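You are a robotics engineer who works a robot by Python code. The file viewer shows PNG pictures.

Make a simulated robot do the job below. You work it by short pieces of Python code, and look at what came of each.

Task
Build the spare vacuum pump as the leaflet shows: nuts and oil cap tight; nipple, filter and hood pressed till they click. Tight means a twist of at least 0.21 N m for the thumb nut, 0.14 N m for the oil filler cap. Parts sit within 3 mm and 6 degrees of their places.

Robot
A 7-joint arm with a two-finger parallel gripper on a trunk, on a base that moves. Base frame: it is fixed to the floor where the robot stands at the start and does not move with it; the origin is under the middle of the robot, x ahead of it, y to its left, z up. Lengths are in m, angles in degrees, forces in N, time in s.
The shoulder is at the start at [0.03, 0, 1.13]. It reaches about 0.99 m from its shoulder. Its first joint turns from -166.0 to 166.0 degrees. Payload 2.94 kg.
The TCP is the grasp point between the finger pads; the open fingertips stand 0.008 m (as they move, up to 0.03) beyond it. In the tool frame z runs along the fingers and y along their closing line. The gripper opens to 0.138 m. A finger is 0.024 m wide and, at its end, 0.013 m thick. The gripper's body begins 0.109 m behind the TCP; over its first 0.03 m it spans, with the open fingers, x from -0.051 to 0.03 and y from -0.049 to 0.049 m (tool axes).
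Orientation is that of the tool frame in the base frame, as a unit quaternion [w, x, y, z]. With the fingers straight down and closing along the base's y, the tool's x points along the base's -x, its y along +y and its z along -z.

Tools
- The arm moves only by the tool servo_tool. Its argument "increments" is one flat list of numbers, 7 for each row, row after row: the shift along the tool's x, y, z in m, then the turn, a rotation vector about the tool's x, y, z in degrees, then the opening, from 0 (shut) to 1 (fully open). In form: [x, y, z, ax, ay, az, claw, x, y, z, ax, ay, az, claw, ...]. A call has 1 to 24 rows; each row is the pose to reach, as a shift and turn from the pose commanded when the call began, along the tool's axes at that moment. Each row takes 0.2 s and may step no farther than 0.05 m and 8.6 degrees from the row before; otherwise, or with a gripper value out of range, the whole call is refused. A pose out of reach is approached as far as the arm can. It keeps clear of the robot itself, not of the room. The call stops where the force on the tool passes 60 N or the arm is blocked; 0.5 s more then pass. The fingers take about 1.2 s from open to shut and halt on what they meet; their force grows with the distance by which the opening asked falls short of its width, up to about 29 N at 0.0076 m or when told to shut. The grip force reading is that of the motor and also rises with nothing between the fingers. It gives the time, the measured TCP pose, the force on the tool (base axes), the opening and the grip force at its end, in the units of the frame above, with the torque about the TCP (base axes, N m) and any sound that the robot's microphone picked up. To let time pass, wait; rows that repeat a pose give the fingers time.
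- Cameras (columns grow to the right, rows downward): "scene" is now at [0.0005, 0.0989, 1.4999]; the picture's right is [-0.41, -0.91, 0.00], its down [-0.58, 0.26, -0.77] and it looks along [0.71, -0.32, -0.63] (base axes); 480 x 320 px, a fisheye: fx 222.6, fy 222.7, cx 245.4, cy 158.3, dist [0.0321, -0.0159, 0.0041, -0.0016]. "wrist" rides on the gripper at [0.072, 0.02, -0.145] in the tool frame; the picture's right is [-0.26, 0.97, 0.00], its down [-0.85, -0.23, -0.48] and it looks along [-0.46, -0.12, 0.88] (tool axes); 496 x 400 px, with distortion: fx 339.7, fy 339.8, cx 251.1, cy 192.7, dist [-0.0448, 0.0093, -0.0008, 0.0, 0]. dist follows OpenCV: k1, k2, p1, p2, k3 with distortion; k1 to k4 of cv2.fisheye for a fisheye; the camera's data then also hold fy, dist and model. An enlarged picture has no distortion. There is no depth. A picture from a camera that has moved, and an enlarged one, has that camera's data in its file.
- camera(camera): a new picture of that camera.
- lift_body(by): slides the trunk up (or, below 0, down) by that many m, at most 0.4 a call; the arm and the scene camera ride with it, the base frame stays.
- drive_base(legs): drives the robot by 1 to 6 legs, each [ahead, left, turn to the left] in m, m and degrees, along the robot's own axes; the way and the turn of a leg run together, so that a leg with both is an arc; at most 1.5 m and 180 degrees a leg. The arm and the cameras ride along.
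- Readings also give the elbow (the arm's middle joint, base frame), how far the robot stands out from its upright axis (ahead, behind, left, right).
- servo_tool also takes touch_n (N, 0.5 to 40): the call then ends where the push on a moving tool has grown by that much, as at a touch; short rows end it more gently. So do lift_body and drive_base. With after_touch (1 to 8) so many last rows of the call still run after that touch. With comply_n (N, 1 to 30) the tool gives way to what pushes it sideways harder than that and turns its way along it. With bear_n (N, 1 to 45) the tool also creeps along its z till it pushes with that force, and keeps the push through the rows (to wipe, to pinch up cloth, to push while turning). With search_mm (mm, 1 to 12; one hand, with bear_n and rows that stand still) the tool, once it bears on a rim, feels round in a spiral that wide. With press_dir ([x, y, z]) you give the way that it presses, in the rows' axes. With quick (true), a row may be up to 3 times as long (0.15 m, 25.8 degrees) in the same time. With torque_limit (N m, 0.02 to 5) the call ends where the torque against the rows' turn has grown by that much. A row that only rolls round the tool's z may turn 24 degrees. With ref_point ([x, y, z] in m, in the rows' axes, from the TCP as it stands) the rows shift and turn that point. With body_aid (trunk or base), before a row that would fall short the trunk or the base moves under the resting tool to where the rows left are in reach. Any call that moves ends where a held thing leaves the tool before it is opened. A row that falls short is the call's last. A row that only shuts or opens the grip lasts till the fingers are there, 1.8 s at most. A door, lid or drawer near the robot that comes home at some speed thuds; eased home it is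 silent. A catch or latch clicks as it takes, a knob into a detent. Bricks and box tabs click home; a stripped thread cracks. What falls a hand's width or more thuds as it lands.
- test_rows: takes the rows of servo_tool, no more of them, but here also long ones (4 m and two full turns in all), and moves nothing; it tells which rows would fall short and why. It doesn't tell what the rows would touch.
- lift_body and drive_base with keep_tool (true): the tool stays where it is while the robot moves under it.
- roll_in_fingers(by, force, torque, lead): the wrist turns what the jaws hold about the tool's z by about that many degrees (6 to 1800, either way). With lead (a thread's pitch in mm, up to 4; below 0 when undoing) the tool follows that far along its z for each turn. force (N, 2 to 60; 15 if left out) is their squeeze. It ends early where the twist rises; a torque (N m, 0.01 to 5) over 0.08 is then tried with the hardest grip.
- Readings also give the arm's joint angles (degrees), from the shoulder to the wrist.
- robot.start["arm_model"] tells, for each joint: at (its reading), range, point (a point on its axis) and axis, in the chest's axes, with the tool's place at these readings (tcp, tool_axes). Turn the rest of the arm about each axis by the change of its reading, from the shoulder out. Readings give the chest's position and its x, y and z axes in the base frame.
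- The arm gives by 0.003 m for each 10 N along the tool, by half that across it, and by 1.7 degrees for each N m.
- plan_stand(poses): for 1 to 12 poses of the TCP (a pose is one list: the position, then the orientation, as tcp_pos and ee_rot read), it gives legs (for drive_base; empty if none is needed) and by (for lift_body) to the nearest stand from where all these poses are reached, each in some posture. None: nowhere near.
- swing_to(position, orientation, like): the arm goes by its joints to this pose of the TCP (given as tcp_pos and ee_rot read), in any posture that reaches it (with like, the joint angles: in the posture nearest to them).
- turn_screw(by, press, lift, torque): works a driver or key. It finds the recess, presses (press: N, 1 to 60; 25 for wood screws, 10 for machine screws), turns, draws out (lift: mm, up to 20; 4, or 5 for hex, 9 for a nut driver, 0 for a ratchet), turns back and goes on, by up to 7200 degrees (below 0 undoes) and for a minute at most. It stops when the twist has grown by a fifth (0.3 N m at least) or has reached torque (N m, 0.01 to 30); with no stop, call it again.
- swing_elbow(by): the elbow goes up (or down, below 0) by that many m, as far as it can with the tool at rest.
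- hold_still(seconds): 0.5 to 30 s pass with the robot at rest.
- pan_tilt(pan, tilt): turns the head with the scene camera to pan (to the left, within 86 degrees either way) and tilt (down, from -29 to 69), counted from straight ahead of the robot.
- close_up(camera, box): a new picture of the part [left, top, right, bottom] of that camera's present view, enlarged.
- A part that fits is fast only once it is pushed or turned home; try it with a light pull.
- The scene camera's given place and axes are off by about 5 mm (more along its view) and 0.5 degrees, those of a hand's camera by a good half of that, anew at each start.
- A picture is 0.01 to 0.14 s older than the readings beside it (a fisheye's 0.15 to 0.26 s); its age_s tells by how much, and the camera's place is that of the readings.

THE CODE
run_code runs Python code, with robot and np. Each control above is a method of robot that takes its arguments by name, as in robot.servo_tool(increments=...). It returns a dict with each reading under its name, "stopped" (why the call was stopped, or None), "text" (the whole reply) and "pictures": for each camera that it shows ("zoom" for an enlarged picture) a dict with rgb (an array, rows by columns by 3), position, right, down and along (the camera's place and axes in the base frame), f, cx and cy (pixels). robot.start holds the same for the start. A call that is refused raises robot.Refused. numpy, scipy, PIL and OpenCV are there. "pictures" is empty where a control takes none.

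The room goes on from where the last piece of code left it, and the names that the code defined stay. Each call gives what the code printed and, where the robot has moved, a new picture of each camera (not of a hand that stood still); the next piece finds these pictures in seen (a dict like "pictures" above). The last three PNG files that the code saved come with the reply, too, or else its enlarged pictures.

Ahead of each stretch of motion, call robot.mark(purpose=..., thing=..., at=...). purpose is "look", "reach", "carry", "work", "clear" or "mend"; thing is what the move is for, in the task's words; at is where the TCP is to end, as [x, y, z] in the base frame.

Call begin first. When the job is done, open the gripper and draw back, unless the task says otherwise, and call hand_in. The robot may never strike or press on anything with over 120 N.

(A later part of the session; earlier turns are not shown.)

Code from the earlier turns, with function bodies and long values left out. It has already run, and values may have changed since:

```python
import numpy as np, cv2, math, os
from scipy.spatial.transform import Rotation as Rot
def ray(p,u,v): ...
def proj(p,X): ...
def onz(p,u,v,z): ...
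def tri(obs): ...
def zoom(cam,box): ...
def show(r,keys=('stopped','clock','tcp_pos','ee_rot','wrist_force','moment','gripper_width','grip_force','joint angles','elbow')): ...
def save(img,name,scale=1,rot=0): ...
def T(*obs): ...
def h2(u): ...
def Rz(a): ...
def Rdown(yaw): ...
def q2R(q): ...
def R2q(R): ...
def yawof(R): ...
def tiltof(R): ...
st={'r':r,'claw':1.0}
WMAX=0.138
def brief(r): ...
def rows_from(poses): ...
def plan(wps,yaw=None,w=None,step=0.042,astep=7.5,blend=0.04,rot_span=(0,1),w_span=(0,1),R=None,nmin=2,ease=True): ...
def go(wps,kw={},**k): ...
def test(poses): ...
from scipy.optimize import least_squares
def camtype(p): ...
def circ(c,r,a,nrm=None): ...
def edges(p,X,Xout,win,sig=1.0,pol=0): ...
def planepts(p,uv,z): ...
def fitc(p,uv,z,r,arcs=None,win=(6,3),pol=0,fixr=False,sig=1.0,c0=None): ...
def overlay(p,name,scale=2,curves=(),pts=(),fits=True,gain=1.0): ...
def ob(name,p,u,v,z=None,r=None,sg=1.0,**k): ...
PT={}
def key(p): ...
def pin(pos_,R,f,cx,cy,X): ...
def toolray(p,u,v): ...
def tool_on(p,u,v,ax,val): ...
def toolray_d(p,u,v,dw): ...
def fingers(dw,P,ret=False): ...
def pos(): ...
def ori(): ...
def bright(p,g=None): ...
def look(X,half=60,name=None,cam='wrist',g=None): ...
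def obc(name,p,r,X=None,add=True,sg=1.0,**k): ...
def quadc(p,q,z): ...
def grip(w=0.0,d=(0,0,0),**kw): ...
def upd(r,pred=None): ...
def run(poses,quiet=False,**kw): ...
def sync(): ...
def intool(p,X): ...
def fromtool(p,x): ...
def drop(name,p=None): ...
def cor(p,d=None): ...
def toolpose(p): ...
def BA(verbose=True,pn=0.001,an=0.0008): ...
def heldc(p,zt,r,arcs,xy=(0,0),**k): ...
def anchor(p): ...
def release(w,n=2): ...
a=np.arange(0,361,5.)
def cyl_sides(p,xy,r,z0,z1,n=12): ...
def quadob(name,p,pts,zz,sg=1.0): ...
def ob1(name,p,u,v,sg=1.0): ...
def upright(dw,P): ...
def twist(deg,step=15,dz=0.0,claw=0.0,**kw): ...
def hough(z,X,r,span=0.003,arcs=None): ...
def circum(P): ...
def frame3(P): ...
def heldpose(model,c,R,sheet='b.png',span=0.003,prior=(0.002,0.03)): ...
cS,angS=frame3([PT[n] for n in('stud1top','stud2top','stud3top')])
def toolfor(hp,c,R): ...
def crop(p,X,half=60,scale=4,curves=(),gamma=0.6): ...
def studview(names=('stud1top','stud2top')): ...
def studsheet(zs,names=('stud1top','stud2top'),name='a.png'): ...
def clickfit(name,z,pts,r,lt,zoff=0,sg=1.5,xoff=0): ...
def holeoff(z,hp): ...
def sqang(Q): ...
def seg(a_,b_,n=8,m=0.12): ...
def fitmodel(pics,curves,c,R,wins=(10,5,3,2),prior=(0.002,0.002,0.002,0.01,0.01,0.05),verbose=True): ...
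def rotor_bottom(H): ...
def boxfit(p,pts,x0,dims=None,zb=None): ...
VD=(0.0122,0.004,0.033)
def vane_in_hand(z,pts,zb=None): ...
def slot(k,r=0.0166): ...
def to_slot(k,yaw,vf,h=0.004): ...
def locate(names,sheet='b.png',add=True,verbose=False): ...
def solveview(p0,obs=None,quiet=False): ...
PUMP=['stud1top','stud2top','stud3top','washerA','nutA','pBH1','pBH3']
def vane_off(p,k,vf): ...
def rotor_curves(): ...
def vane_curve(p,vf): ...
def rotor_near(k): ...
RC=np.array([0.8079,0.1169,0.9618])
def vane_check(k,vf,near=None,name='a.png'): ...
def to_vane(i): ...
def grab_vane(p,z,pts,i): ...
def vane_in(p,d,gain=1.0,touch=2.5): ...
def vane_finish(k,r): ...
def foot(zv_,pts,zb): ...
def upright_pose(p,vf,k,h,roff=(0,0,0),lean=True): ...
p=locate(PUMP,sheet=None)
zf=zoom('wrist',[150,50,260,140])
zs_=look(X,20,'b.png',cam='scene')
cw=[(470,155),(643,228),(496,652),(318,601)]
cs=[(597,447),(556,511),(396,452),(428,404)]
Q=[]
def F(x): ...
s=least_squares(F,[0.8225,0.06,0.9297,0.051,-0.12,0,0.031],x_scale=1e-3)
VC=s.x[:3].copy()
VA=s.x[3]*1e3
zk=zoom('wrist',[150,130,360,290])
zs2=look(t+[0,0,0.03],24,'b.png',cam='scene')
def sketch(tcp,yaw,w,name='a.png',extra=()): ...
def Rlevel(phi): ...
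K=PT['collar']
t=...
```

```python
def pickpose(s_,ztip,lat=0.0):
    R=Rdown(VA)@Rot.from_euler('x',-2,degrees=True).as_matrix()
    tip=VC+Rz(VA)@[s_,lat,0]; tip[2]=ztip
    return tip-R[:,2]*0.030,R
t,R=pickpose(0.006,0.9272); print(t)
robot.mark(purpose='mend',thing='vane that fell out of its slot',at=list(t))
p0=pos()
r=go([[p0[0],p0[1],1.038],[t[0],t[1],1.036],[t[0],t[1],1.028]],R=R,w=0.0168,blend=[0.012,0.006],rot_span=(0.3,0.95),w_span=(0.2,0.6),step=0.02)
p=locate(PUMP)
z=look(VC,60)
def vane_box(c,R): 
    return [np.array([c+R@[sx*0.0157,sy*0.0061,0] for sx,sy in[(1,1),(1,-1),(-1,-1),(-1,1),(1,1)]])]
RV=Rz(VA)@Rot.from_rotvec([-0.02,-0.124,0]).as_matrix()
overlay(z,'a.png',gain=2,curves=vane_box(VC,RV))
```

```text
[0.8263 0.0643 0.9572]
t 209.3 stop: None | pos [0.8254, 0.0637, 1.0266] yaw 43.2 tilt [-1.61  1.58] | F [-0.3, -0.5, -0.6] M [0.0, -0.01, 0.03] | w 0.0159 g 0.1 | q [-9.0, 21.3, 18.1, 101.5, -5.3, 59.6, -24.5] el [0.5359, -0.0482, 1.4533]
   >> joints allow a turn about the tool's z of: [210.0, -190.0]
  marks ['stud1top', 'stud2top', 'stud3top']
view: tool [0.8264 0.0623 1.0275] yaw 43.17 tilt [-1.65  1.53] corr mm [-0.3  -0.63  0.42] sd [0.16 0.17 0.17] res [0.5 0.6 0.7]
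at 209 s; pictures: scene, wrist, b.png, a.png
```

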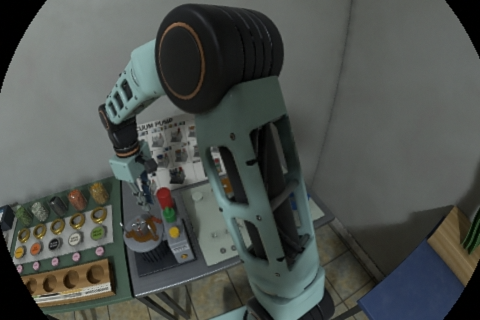

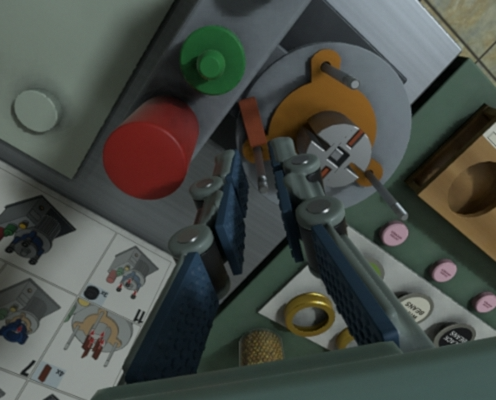

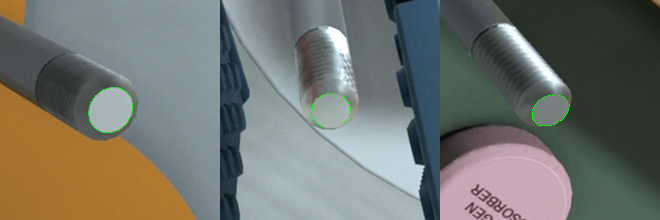

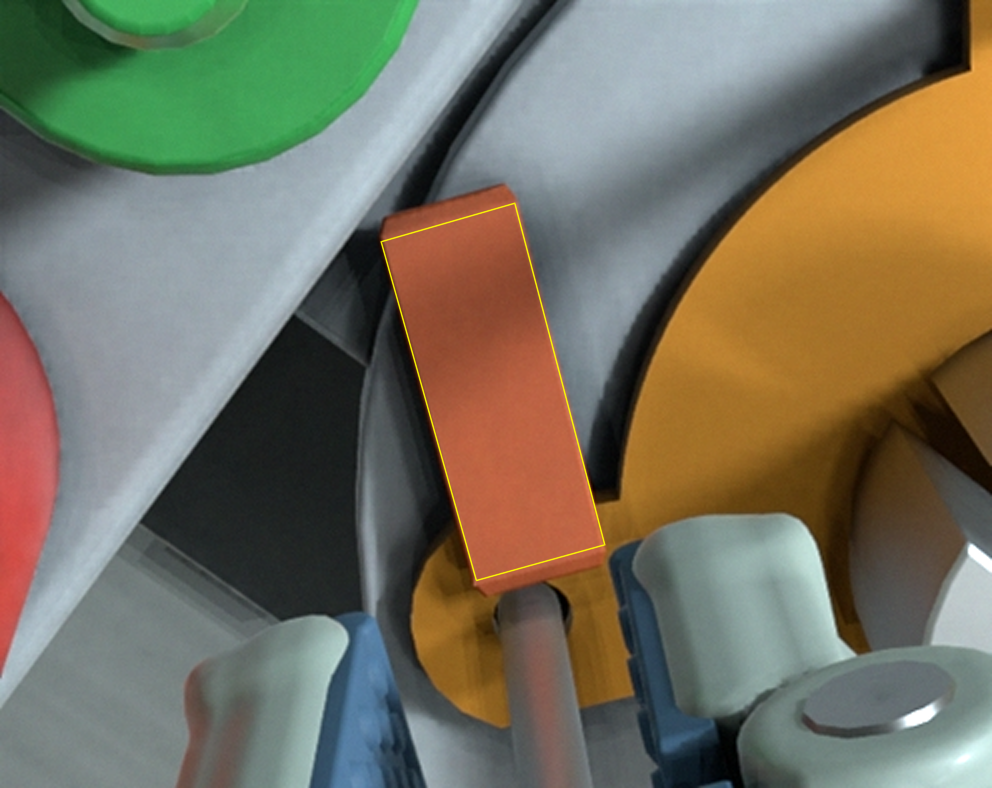

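```python
st['pose']=toolpose(p)
t,R=pickpose(0.006,0.9272)
r=go([[t[0],t[1],1.015],[t[0],t[1],0.970]],R=R,step=0.006,ease=False,blend=0.004,kw=dict(touch_n=3))
def fingers_vs(p,w):
    t_,R_=toolpose(p); tip=t_+R_[:,2]*0.030; d=Rz(-VA)@(tip-VC); print('tip in vane frame (along, lateral) mm',np.round(d[:2]*1e3,2),'tip z %.4f'%tip[2]); return tip
p=locate(PUMP); fingers_vs(p,0.016)
z=look(VC,80); overlay(z,'a.png',gain=2,curves=vane_box(VC,RV))
```

```text
t 212.0 stop: None | pos [0.8257, 0.0657, 0.9696] yaw 43.2 tilt [-1.61  1.58] | F [0.6, -0.2, 0.0] M [0.0, 0.02, 0.0] | w 0.0159 g 0.0 | q [-10.2, 26.1, 17.3, 104.9, -7.2, 51.5, -22.9] el [0.563, -0.0455, 1.4385]
   >> joints allow a turn about the tool's z of: [250.0, -190.0]
  marks ['stud1top', 'stud2top', 'stud3top']
view: tool [0.8271 0.065  0.9701] yaw 43.28 tilt [-1.63  1.46] corr mm [-0.82 -0.31 -0.07] sd [0.11 0.12 0.11] res [0.6 0.3 0.7]
tip in vane frame (along, lateral) mm [6.93 0.03] tip z 0.9401
at 212 s; pictures: scene, wrist, b.png, a.png
```

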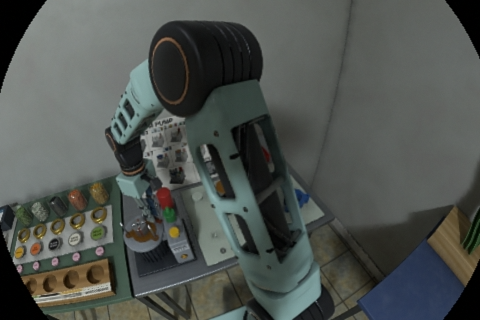

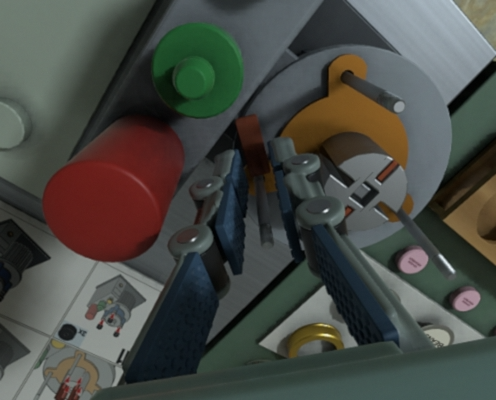

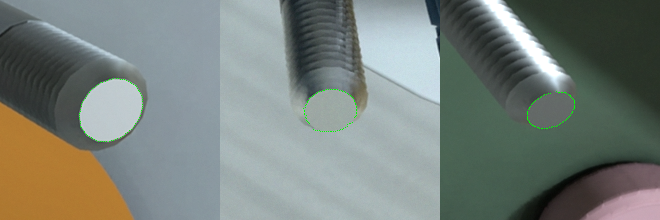

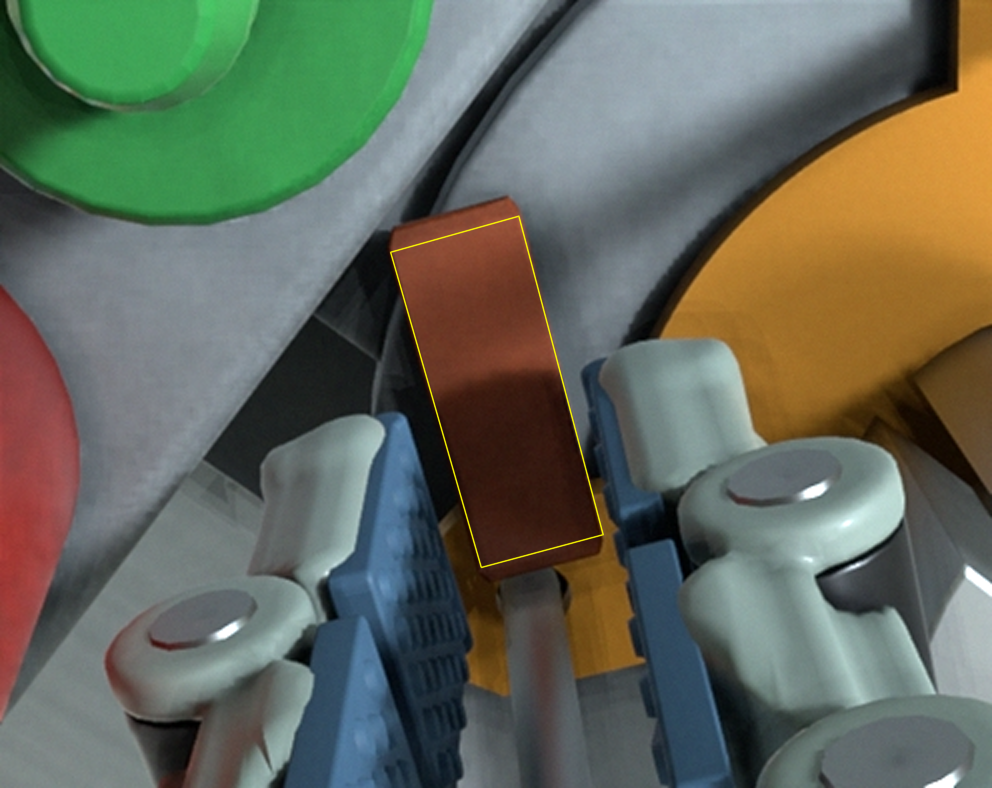

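```python
anchor(p); b=pos()+Rz(VA)@[-0.0006,0,0]
r=run([([b[0],b[1],q],ori(),st['claw']) for q in (0.9675,0.9645,0.9615,0.9595,0.958,0.9565,0.955,0.9535)],touch_n=2.5)
p=locate(PUMP,sheet=None); fingers_vs(p,0.016)
z=look(VC,80); overlay(z,'a.png',gain=2,curves=vane_box(VC,RV))
```

```text
t 214.0 stop: stopped in row 7: the force on the tool changed by as much as was asked; the commanded pose now lies on the row's line, as far along as the tool got | pos [0.8252, 0.0651, 0.9577] yaw 43.2 tilt [-1.61  1.58] | F [0.5, 0.2, 0.5] M [-0.02, 0.01, 0.01] | w 0.0159 g 0.0 | q [-10.3, 27.1, 17.0, 105.7, -7.5, 49.8, -22.8] el [0.5647, -0.0449, 1.4352]
   >> joints allow a turn about the tool's z of: [250.0, -190.0]
   >> stopped in row 7: the force on the tool changed by as much as was asked; the commanded pose now lies on the row's line, as far along as the tool got
  marks ['stud1top', 'stud2top', 'stud3top']
view: tool [0.8261 0.0638 0.9583] yaw 43.29 tilt [-1.66  1.46] corr mm [-0.27 -1.5  -0.94] sd [0.1  0.11 0.1 ] res [0.9 0.9 0.8]
tip in vane frame (along, lateral) mm [ 5.35 -0.13] tip z 0.9284
at 214 s; pictures: scene, wrist, s.png, a.png
```

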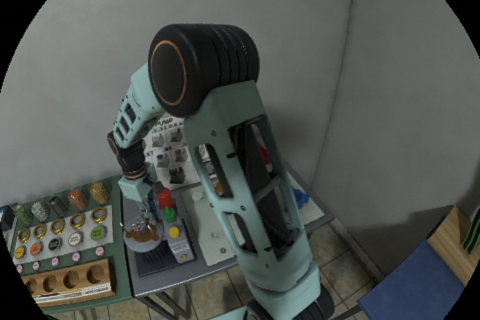

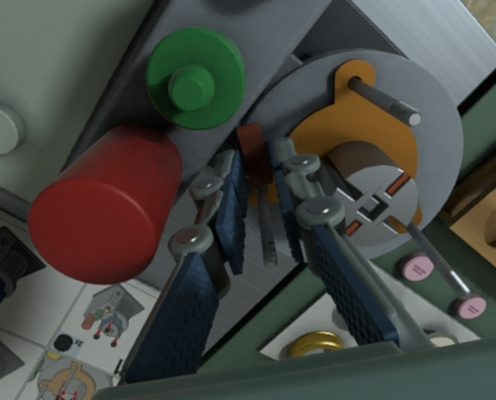

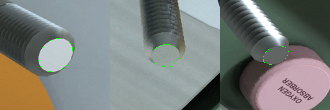

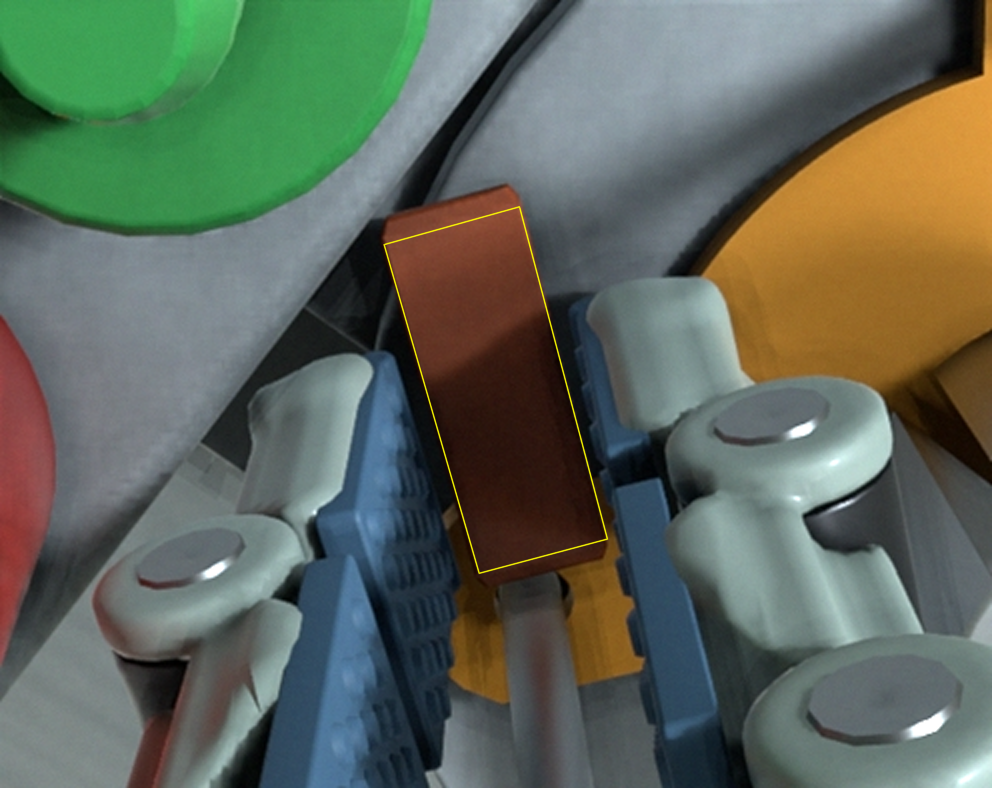

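```python
anchor(p)
r=run([(pos(),ori(),w/WMAX) for w in (0.0125,0.0085,0.0075,0.0075,0.0075)])
p=locate(PUMP,sheet=None); fingers_vs(p,0.016)
z=look(VC,80); overlay(z,'a.png',gain=2,curves=vane_box(VC,RV))
```

```text
t 215.5 stop: None | pos [0.825, 0.0652, 0.9577] yaw 43.3 tilt [-1.23  1.24] | F [-0.1, 0.1, 0.0] M [-0.02, 0.02, 0.01] | w 0.0128 g 16.5 | q [-10.6, 26.8, 16.9, 106.1, -7.9, 49.3, -22.4] el [0.5701, -0.0427, 1.4354]
   >> mean force: [0.03, -0.08, 0.17]
   >> joints allow a turn about the tool's z of: [250.0, -190.0]
  marks ['stud1top', 'stud2top', 'stud3top']
view: tool [0.8258 0.0639 0.9583] yaw 43.31 tilt [-1.35  1.24] corr mm [0.18 0.59 1.31] sd [0.1  0.11 0.11] res [1.  1.4 1. ]
tip in vane frame (along, lateral) mm [ 5.28 -0.02] tip z 0.9283
at 216 s; pictures: scene, wrist, s.png, a.png
```

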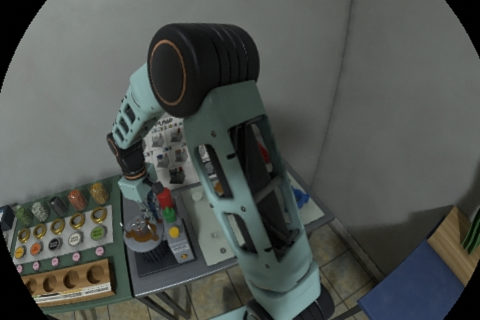

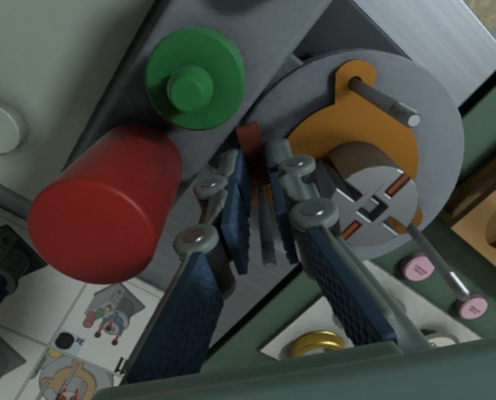

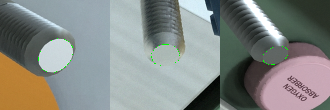

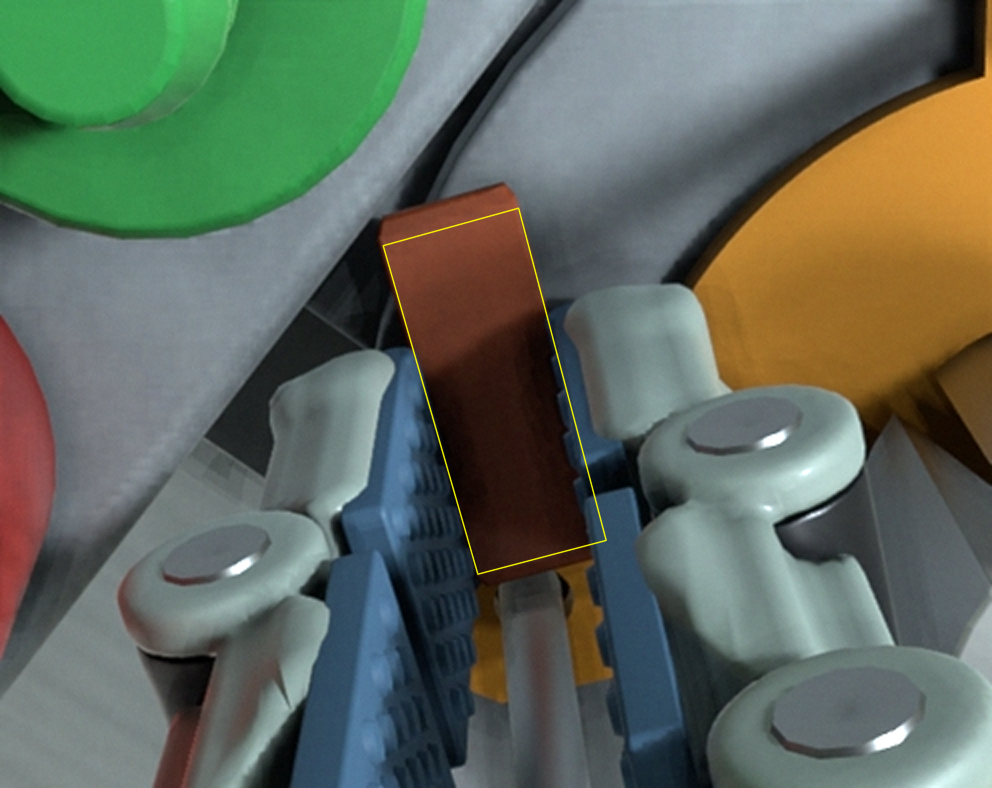

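```python
anchor(p); st['pose']=toolpose(p); p0=pos(); e=Rz(VA)@[-1,0,0]
VT=dict(ct=intool(p,VC),Rt=toolpose(p)[1].T@RV)
c_=st['claw']
r=run([(p0+e*q+[0,0,h],ori(),c_) for q,h in((0.0006,0.002),(0.0012,0.006),(0.0015,0.013),(0.003,0.025),(0.004,0.043),(0.004,0.063),(0.004,0.078),(0.004,0.085))])
p=locate(PUMP,sheet=None); t_,R_=toolpose(p)
z=look(t_+R_@VT['ct'],60); overlay(z,'a.png',gain=2,curves=vane_box(t_+R_@VT['ct'],R_@VT['Rt']))
zh=look([K[0],K[1],0.999],70,'b.png')
```

```text
t 217.6 stop: None | pos [0.8227, 0.062, 1.0429] yaw 43.3 tilt [-1.23  1.24] | F [0.1, -0.6, 0.3] M [0.01, 0.01, -0.02] | w 0.0128 g 16.6 | q [-9.0, 19.5, 18.2, 101.3, -5.0, 61.2, -24.6] el [0.5262, -0.0483, 1.4602]
   >> joints allow a turn about the tool's z of: [210.0, -190.0]
  marks ['stud1top', 'stud3top']
view: tool [0.8235 0.0614 1.0436] yaw 43.25 tilt [-1.26  1.13] corr mm [-0.69  0.5   0.46] sd [0.18 0.2  0.26] res [0.4 0.6]
at 218 s; pictures: scene, wrist, s.png, a.png, b.png
```

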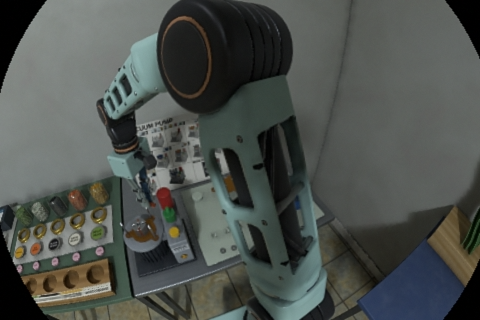

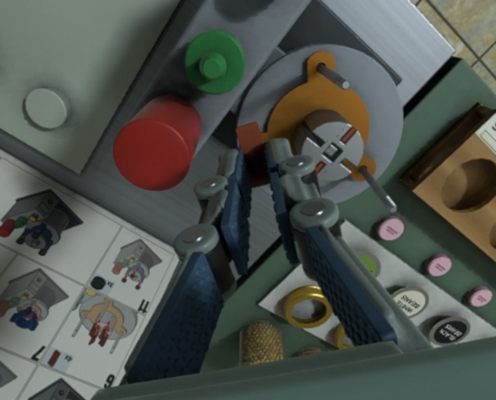

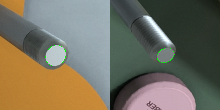

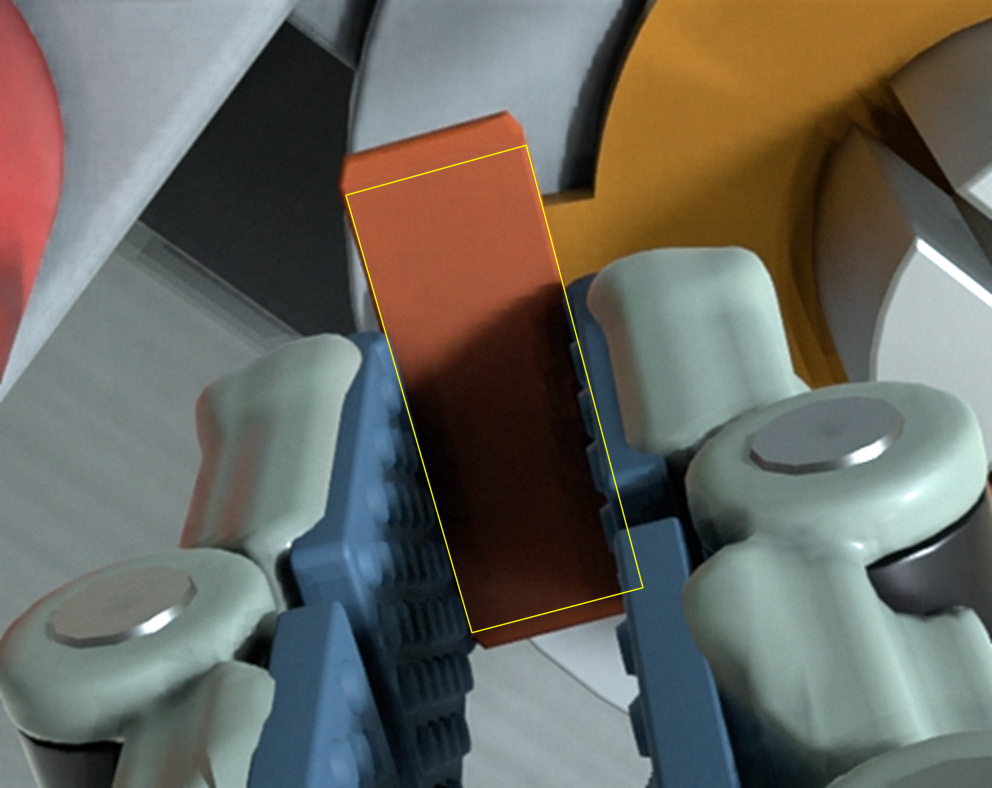

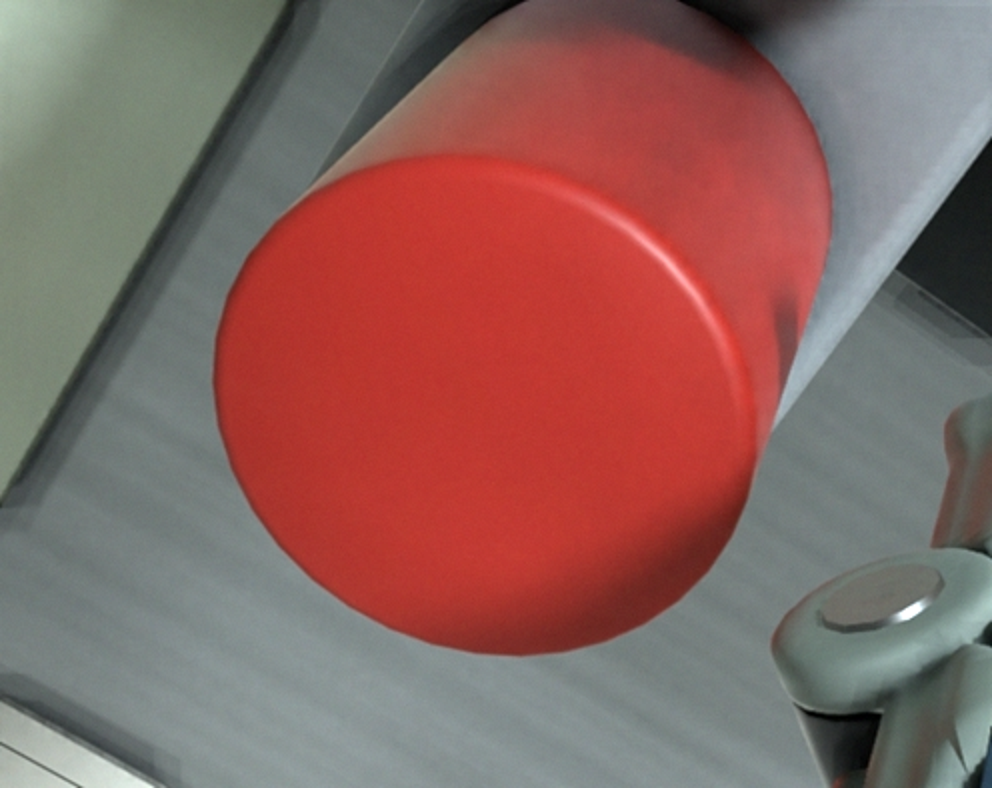

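```python
for zz in(0.997,0.999,1.001): f=obc('hoodT',zh,0.0222,X=[K[0],K[1],zz],win=(12,3),add=False,arcs=[(-70,70)])
PHI=55; ZH=1.0
Rv=Rz(PHI); Rt=Rv@VT['Rt'].T
cv=np.array([K[0],K[1],ZH+0.004])+Rv@[-0.0146,0,0]
t=cv-Rt@VT['ct']; print(t,tiltof(Rt))
st['pose']=toolpose(p); p0=pos()
robot.mark(purpose='mend',thing='vane that fell out of its slot',at=list(t))
r=go([[t[0],t[1],p0[2]+0.003],t+[0,0,0.005]],R=Rt,blend=0.006,step=0.015,rot_span=(0,0.85))
r=go([t-[0,0,0.005]],step=0.0015,ease=False,kw=dict(touch_n=2))
p=locate(PUMP,sheet=None); t_,R_=toolpose(p); print('vane top centre',t_+R_@VT['ct'],'wanted',cv)
z=look(t_+R_@VT['ct'],75); overlay(z,'a.png',gain=1.6,curves=vane_box(t_+R_@VT['ct'],R_@VT['Rt']))
```

```text
hoodT c [0.8466 0.0073 0.997 ] d 51.38 res 0.82 inl 0.58 dxy mm [-3.72 -0.82]
hoodT c [0.8527 0.0076 0.999 ] d 45.40 res 0.15 inl 1.00 dxy mm [ 2.38 -0.48]
hoodT c [0.8518 0.0078 1.001 ] d 44.91 res 0.02 inl 1.00 dxy mm [ 1.44 -0.34]
[0.8483 0.0025 1.0316] [-6.562  -4.1988]
t 219.2 stop: None | pos [0.8474, 0.0037, 1.0369] yaw 55.2 tilt [-6.38 -3.85] | F [-0.6, -0.5, 5.0] M [0.01, -0.1, 0.02] | w 0.0128 g 16.3 | q [-5.8, 26.1, 17.3, 92.8, -10.7, 69.7, -39.0] el [0.566, -0.059, 1.44]
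   >> joints allow a turn about the tool's z of: [270.0, -170.0]
t 220.2 stop: stopped in row 3: the force on the tool changed by as much as was asked; the commanded pose now lies on the row's line, as far along as the tool got | pos [0.8475, 0.0035, 1.037] yaw 55.0 tilt [-6.53 -3.79] | F [0.7, -0.9, 0.8] M [0.02, -0.03, 0.02] | w 0.0128 g 17.1 | q [-5.8, 26.1, 17.3, 92.7, -10.6, 69.8, -38.9] el [0.566, -0.059, 1.44]
   >> joints allow a turn about the tool's z of: [270.0, -170.0]
   >> stopped in row 3: the force on the tool changed by as much as was asked; the commanded pose now lies on the row's line, as far along as the tool got
  marks ['stud1top', 'stud2top', 'stud3top', 'pBH3']
view: tool [0.848  0.0027 1.0373] yaw 55.03 tilt [-6.47 -3.78] corr mm [-1.08 -0.48  1.2 ] sd [0.18 0.19 0.11] res [0.8 1.4 0.6 1.2]
vane top centre [ 0.8417 -0.0035  1.0097] wanted [ 0.842  -0.0038  1.004 ]
at 220 s; pictures: scene, wrist, s.png, a.png
```

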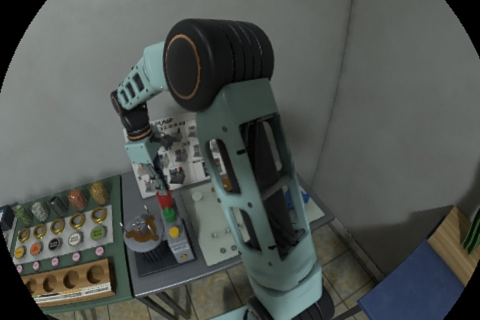

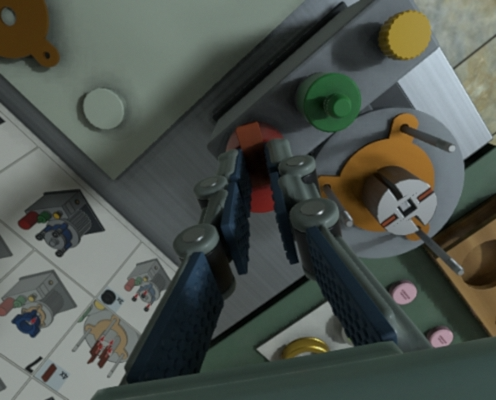

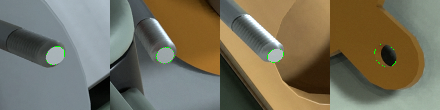

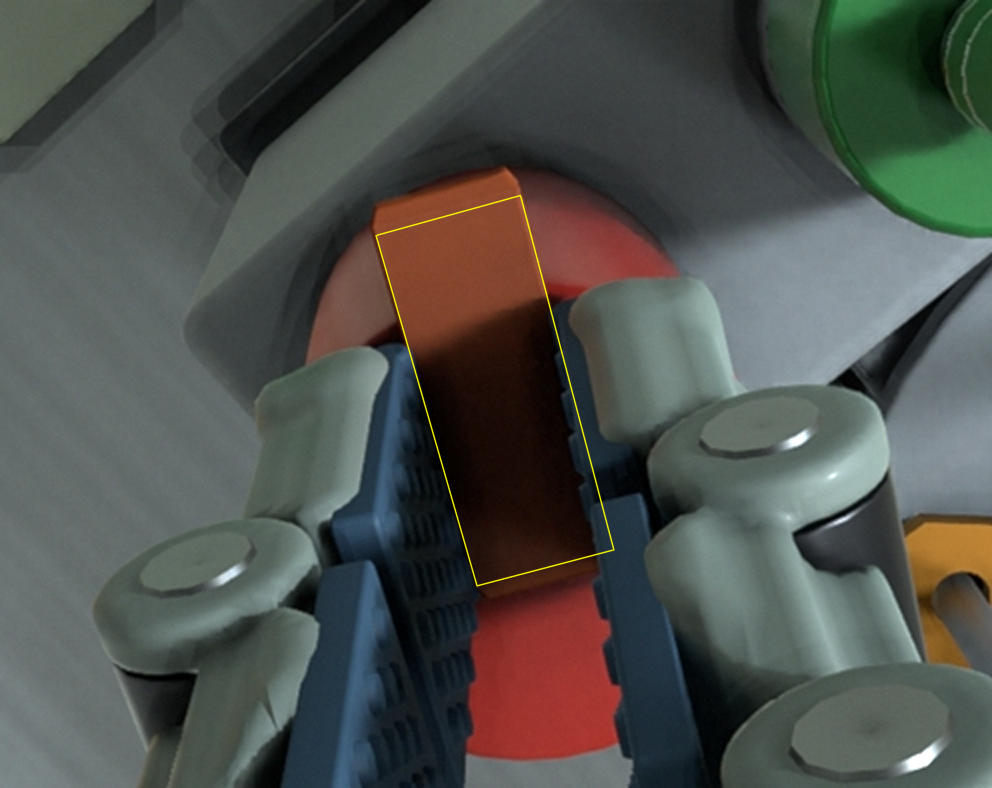

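```python
st['pose']=toolpose(p)
r=run([(pos()+[0,0,0.0003],ori(),w/WMAX) for w in (0.013,0.016,0.02,0.02)])
p=locate(PUMP,sheet=None); t_,R_=toolpose(p)
z=look(t_+R_@VT['ct'],60); overlay(z,'a.png',gain=1.6,curves=vane_box(t_+R_@VT['ct'],R_@VT['Rt']))
```

```text
t 221.7 stop: None | pos [0.8474, 0.0018, 1.0382] yaw 55.0 tilt [-6.48 -3.89] | F [-0.7, -1.2, 1.0] M [0.01, 0.03, 0.01] | w 0.0195 g 0.0 | q [-5.8, 26.0, 17.3, 92.8, -10.6, 69.8, -38.9] el [0.5595, -0.0576, 1.4385]
   >> mean force: [-0.23, 0.0, 0.51]
   >> joints allow a turn about the tool's z of: [270.0, -170.0]
  marks ['stud1top', 'stud3top', 'pBH3']
view: tool [0.8478 0.0027 1.0378] yaw 55.03 tilt [-6.4  -3.79] corr mm [-1.02 -0.54  1.19] sd [0.24 0.19 0.12] res [0.8 0.6 0.9]
at 222 s; pictures: scene, wrist, s.png, a.png
```

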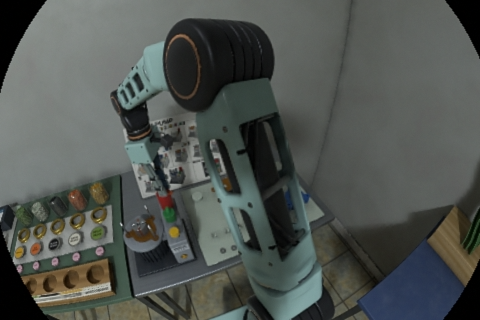

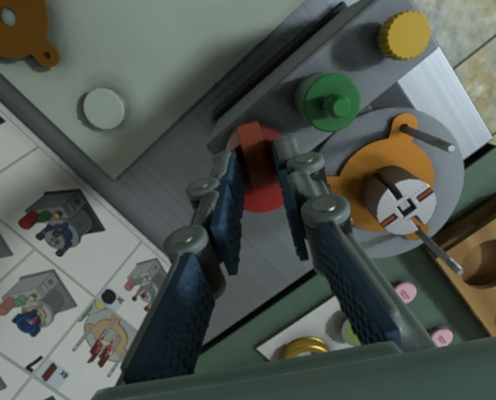

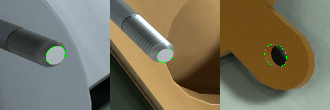

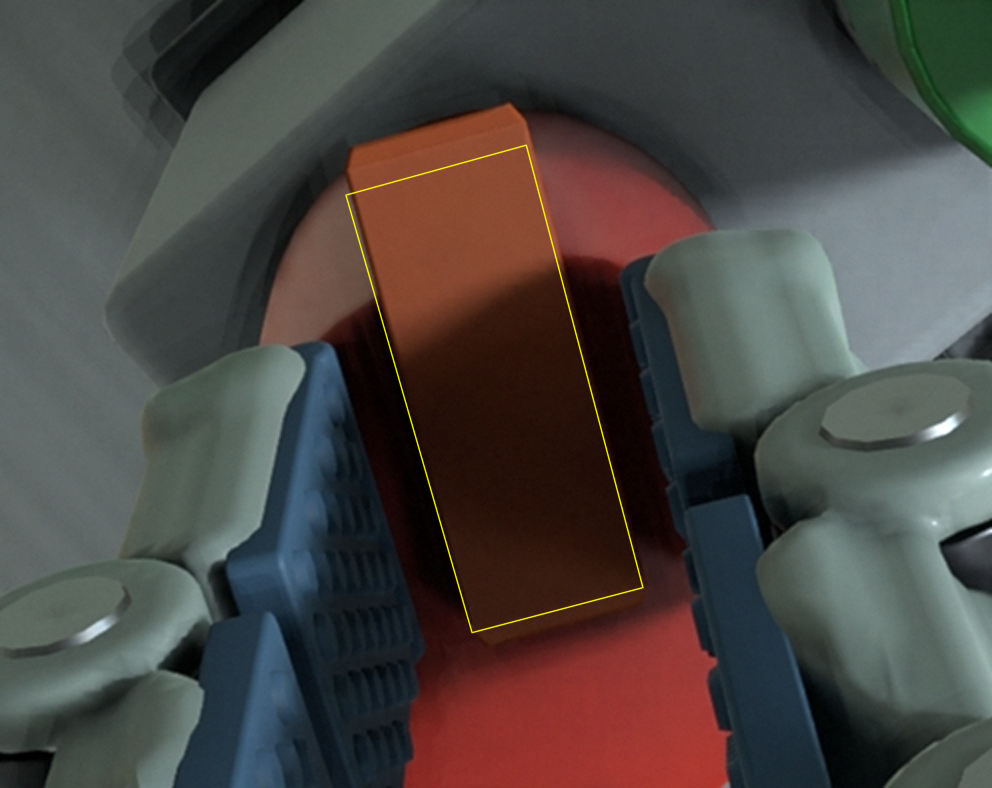

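```python
def Fv(x):
    res=[]
    for (sx,sy),(u,v) in zip([(-1,-1),(-1,1),(1,1),(1,-1)],[(347,177),(530,126),(644,584),(474,628)]):
        res.append(proj(cor(z),np.array([x[0],x[1],1.0096])+Rz(x[2]*1e3)@[sx*0.0159,sy*0.0062,0])[0]-[h2(u),h2(v)])
    return np.concatenate(res)
s=least_squares(Fv,[0.8415,-0.0035,0.055],x_scale=1e-3); print(s.x,np.round(s.fun,1))
VC2=np.array([s.x[0],s.x[1],1.0076]); PHI=s.x[2]*1e3
RL=Rlevel(PHI); Bend=VC2-RL[:,2]*0.0172
pre=Bend-RL[:,2]*0.045
st['pose']=toolpose(p); p0=pos()
pl=plan([[p0[0],p0[1],1.08],[pre[0]-0.005,pre[1]-0.008,1.08],pre],R=RL,w=0.018,rot_span=(0.14,0.8),blend=[0.02,0.03])
print(len(pl)); test(pl)
```

```text
[ 0.841  -0.0037  0.0548] [ 0.3  1.7  0.6  2.5  0.4 -2.5 -1.4 -2.3]
27
every row is in reach
at 222 s; pictures: scene, wrist
```

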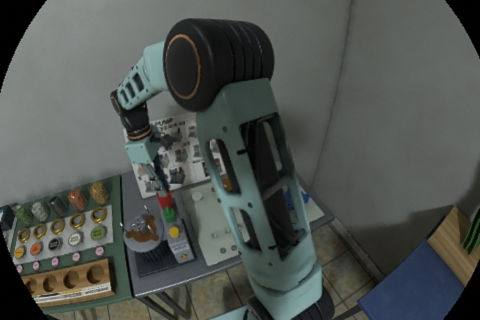

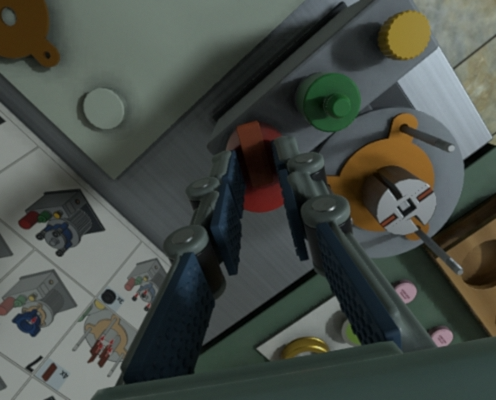

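```python
pl=plan([[p0[0],p0[1],1.08],[pre[0]-0.005,pre[1]-0.008,1.08],pre],R=RL,w=0.018,rot_span=(0.11,0.86),blend=[0.02,0.03],astep=8.3)
def handpts(w):
    P=[[sx*0.012,sy*(w/2+y),z_] for sx in(1,-1) for sy in(1,-1) for y,z_ in((0,0.03),(0.013,0.024),(0.0215,-0.005),(0.0225,-0.047),(0.03,-0.1))]
    P+=[[x,sy*0.055,z_] for x in(-0.055,0.035) for sy in(1,-1) for z_ in(-0.109,-0.19)]+[[0.072+dx,0.02+dy,-0.135] for dx in(0.025,) for dy in(-0.025,0.025)]
    return np.array(P)
def clearance(pl):
    out=[]
    for t,R,c in pl:
        X=t+handpts(c*WMAX)@R.T
        dh=np.maximum(np.linalg.norm(X[:,:2]-K[:2],axis=1)-0.0223,X[:,2]-1.0056); dv=np.maximum(np.linalg.norm(X[:,:2]-Bend[:2],axis=1)-0.007,np.abs(X[:,2]-1.0076)-0.002)
        out.append(round(min(dh.min(),dv.min())*1e3))
    return out
print(len(pl),clearance(pl))
robot.mark(purpose='mend',thing='vane that fell out of its slot',at=list(Bend-RL[:,2]*0.0235))
r=run(pl)
p=locate(PUMP); t_,R_=toolpose(p); print('B end in tool mm',intool(p,Bend)*1e3,np.degrees(Rot.from_matrix(RL.T@R_).as_rotvec()))
def box3(c,R):
    top=[c+R@[sx*0.0159,sy*0.0062,0.002] for sx,sy in[(1,1),(1,-1),(-1,-1),(-1,1),(1,1)]]; end=[c+R@[-0.0159,sy*0.0062,sz*0.002] for sy,sz in[(1,1),(1,-1),(-1,-1),(-1,1),(1,1)]]
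    return [np.array(top),np.array(end)]
z=look(Bend,50); overlay(z,'a.png',gain=1.6,curves=box3(VC2,Rz(PHI)))
```

```text
22 [4, 9, 18, 24, 31, 35, 37, 37, 36, 36, 35, 34, 30, 30, 23, 23, 18, 15, 14, 13, 12, 12]
t 226.3 stop: None | pos [0.8033, -0.0537, 1.0078] yaw -35.2 tilt [33.07 46.79] | F [-0.6, 0.6, 0.7] M [0.0, 0.0, -0.01] | w 0.0187 g 0.1 | q [45.7, 48.3, 17.9, 128.4, 80.3, 77.3, -83.3] el [0.548, -0.2885, 1.3435]
   >> joints allow a turn about the tool's z of: [250.0, -90.0]
  marks []
view: tool [ 0.8036 -0.0548  1.007 ] yaw -35.34 tilt [33.23 46.67] corr mm [0. 0. 0.] sd [1. 1. 1.] res []
B end in tool mm [-0.8214  0.9141 46.1567] [ 0.3785 -0.2209 -0.1117]
at 226 s; pictures: scene, wrist, a.png
```

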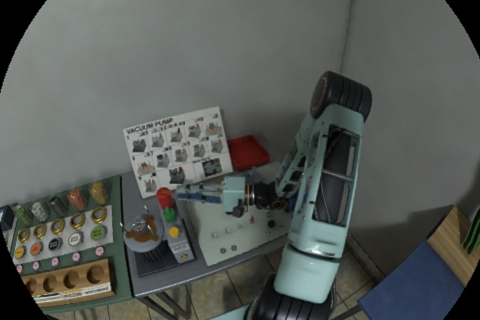

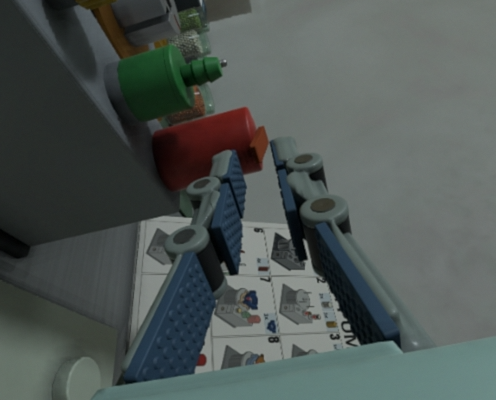

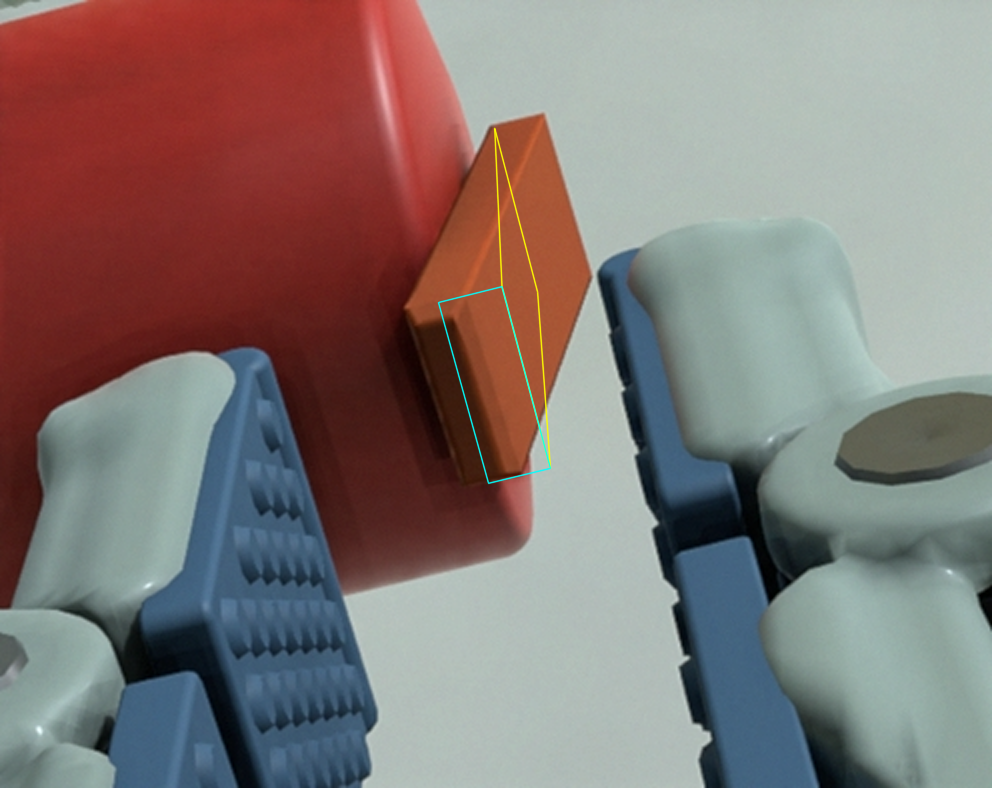

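```python
import inspect
r=robot.camera(camera='wrist')
pw=r['pictures']['wrist']
from PIL import Image
Image.fromarray(pw['rgb']).resize((992,800),Image.LANCZOS).save('w.png')
print(pos(), st['claw'])
```

```text
[ 0.8044 -0.0542  1.0077] 0.13043478260869562
at 226 s; pictures: w.png
```

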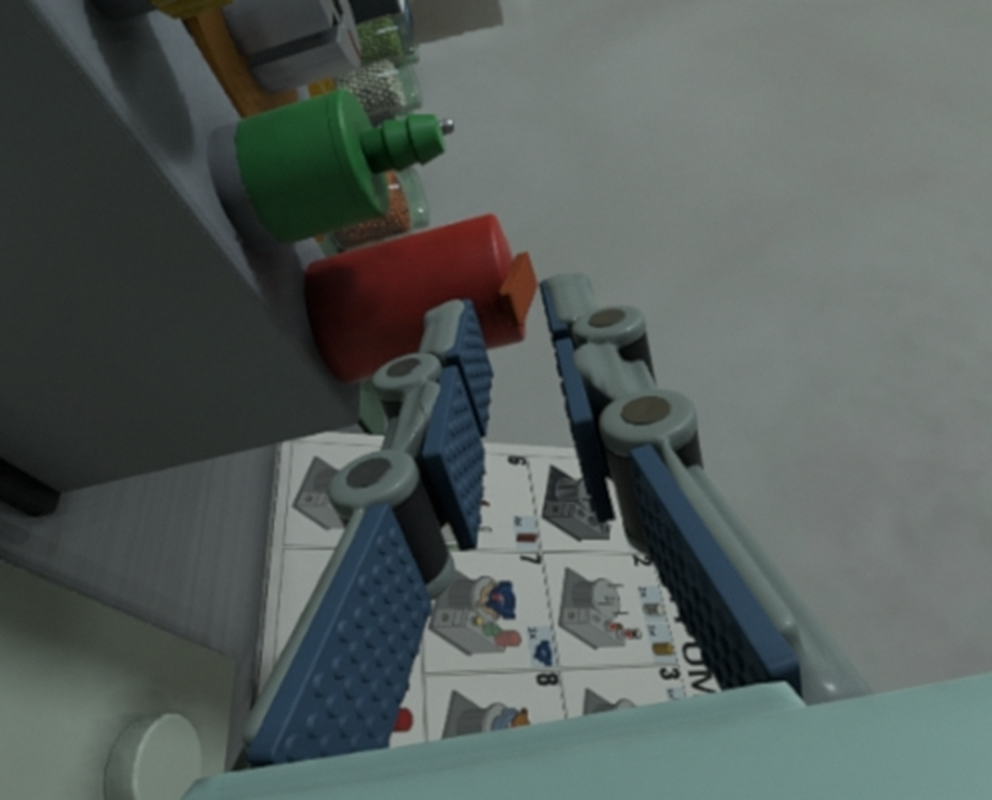

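```python
z=zoom('wrist',[225,110,295,180]); z['cam']='wrist'
save(bright(z,None),'a.png',2)
print(z['rgb'].shape)
```

```text
(394, 496, 3)
at 226 s; pictures: a.png
```

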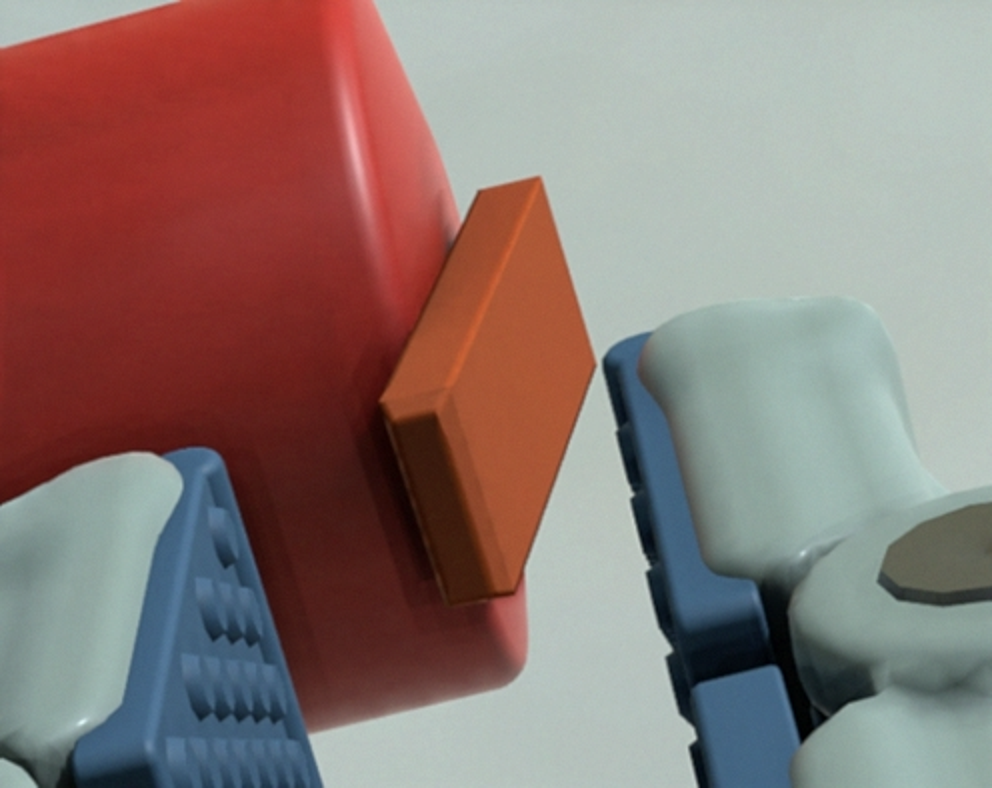

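```python
zt=z
print(VD)
G=[k for k,v in globals().items() if isinstance(v,dict) and 'rgb' in v]
print(G)
ims=[]
for k in G:
    im=Image.fromarray(bright(globals()[k],None)).resize((248,200)); 
    from PIL import ImageDraw
    ImageDraw.Draw(im).text((3,3),k,fill=(255,255,0)); ims.append(np.array(im))
while len(ims)%5: ims.append(np.zeros_like(ims[0]))
Image.fromarray(np.vstack([np.hstack(ims[i:i+5]) for i in range(0,len(ims),5)])).save('b.png')
# fit in the tool frame: vane frame: x width(toward camera +), y thickness (up), z length (away from hand)
pts=[((1,-1,'far'),479,189),((1,1,'far'),541,177),((-1,1,'far'),596,365),((1,-1,'sh'),381,402),((1,1,'sh'),445,388),((-1,1,'sh'),522,578)]
t_,R_=toolpose(zt)
def vcorner(x,sx,sy,e,sh):
    zz=VD[2]/2 if e=='far' else (-VD[2]/2+sh if e=='sh' else -VD[2]/2)
    return x[:3]+Rot.from_rotvec(x[3:6]).apply([sx*VD[0]/2,sy*VD[1]/2,zz])
def F(x): return np.concatenate([proj(cor(zt),t_+R_@vcorner(x,*k,x[6]))[0]-[h2(u),h2(v)] for k,u,v in pts]+[[(x[6]-0.002)/0.001]])
s=least_squares(F,[0,0,0.063,0,0,0,0.002],x_scale=[1e-3]*3+[0.02]*3+[1e-3])
print(np.round(s.x[:3]*1e3,2),np.round(np.degrees(s.x[3:6]),1),s.x[6],np.round(s.fun,1))
sd=np.sqrt(np.diag(np.linalg.inv(s.jac.T@s.jac))); print(sd[:3]*1e3,np.degrees(sd[3:6]))
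print('expected',intool(zt,VC2)*1e3, intool(zt,Bend)*1e3, intool(zt,[K[0],K[1],1.0056])*1e3)
```

```text
(0.0122, 0.004, 0.033)
['s0', 'w0', 'w1', 'S', 'W', 'z', 'S1', 'W1', 'wa', 'wb', 'wc', 'wd', 'sa', 'sb', 'S2', 'W2', 'w2a', 'w2b', 'w2c', 'p', 'fl', 'fr', 'z_', 'z1', 'z2', 'z3', 'z4', 'z5', 'z6', 'z7', 'v4a', 'v4b', 'v4c', 'v4d', 'zc', 'zv', 'zg', 'zsh', 'z8', 'zh', 'zr', 'zcap', 'za', 'zb', 'zc2', 'zm', 'zp', 'zq', 'zH', 'zN', 'la', 'a1', 'zc_', 'zsh2', 'zr0', 'zv_', 'zf', 'zs_', 'zk', 'zs2', 'pw', 'zt']
[-1.7   1.6  65.16] [-12.1   1.6  -3.5] 0.0030581707098537893 [-0.7  2.3 -0.7  0.4  1.5 -2.8 -0.3 -0.4  2.1 -1.5 -2.   2.   1.1]
[0.5807 0.1335 1.9493] [0.5194 0.6749 0.4822]
expected [-0.7552  1.0278 63.3562] [-0.8214  0.9141 46.1567] [-1.5514 -0.8744 78.4116]
at 226 s; pictures: none, as the robot has not moved
```

View b.png

```text
The path b.png is not an absolute path, it should start with `/`. Maybe you meant /b.png?
```

```python
ims=[np.array(Image.fromarray(bright(globals()[k],None)).resize((496,400))) for k in ['zv','zv_','zf','zs_','zk','zs2']]
Image.fromarray(np.vstack([np.hstack(ims[:3]),np.hstack(ims[3:])])).save('c.png')
import os; print(os.getcwd())
```

```text
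/workdir/runs/start0
at 226 s; pictures: c.png
```

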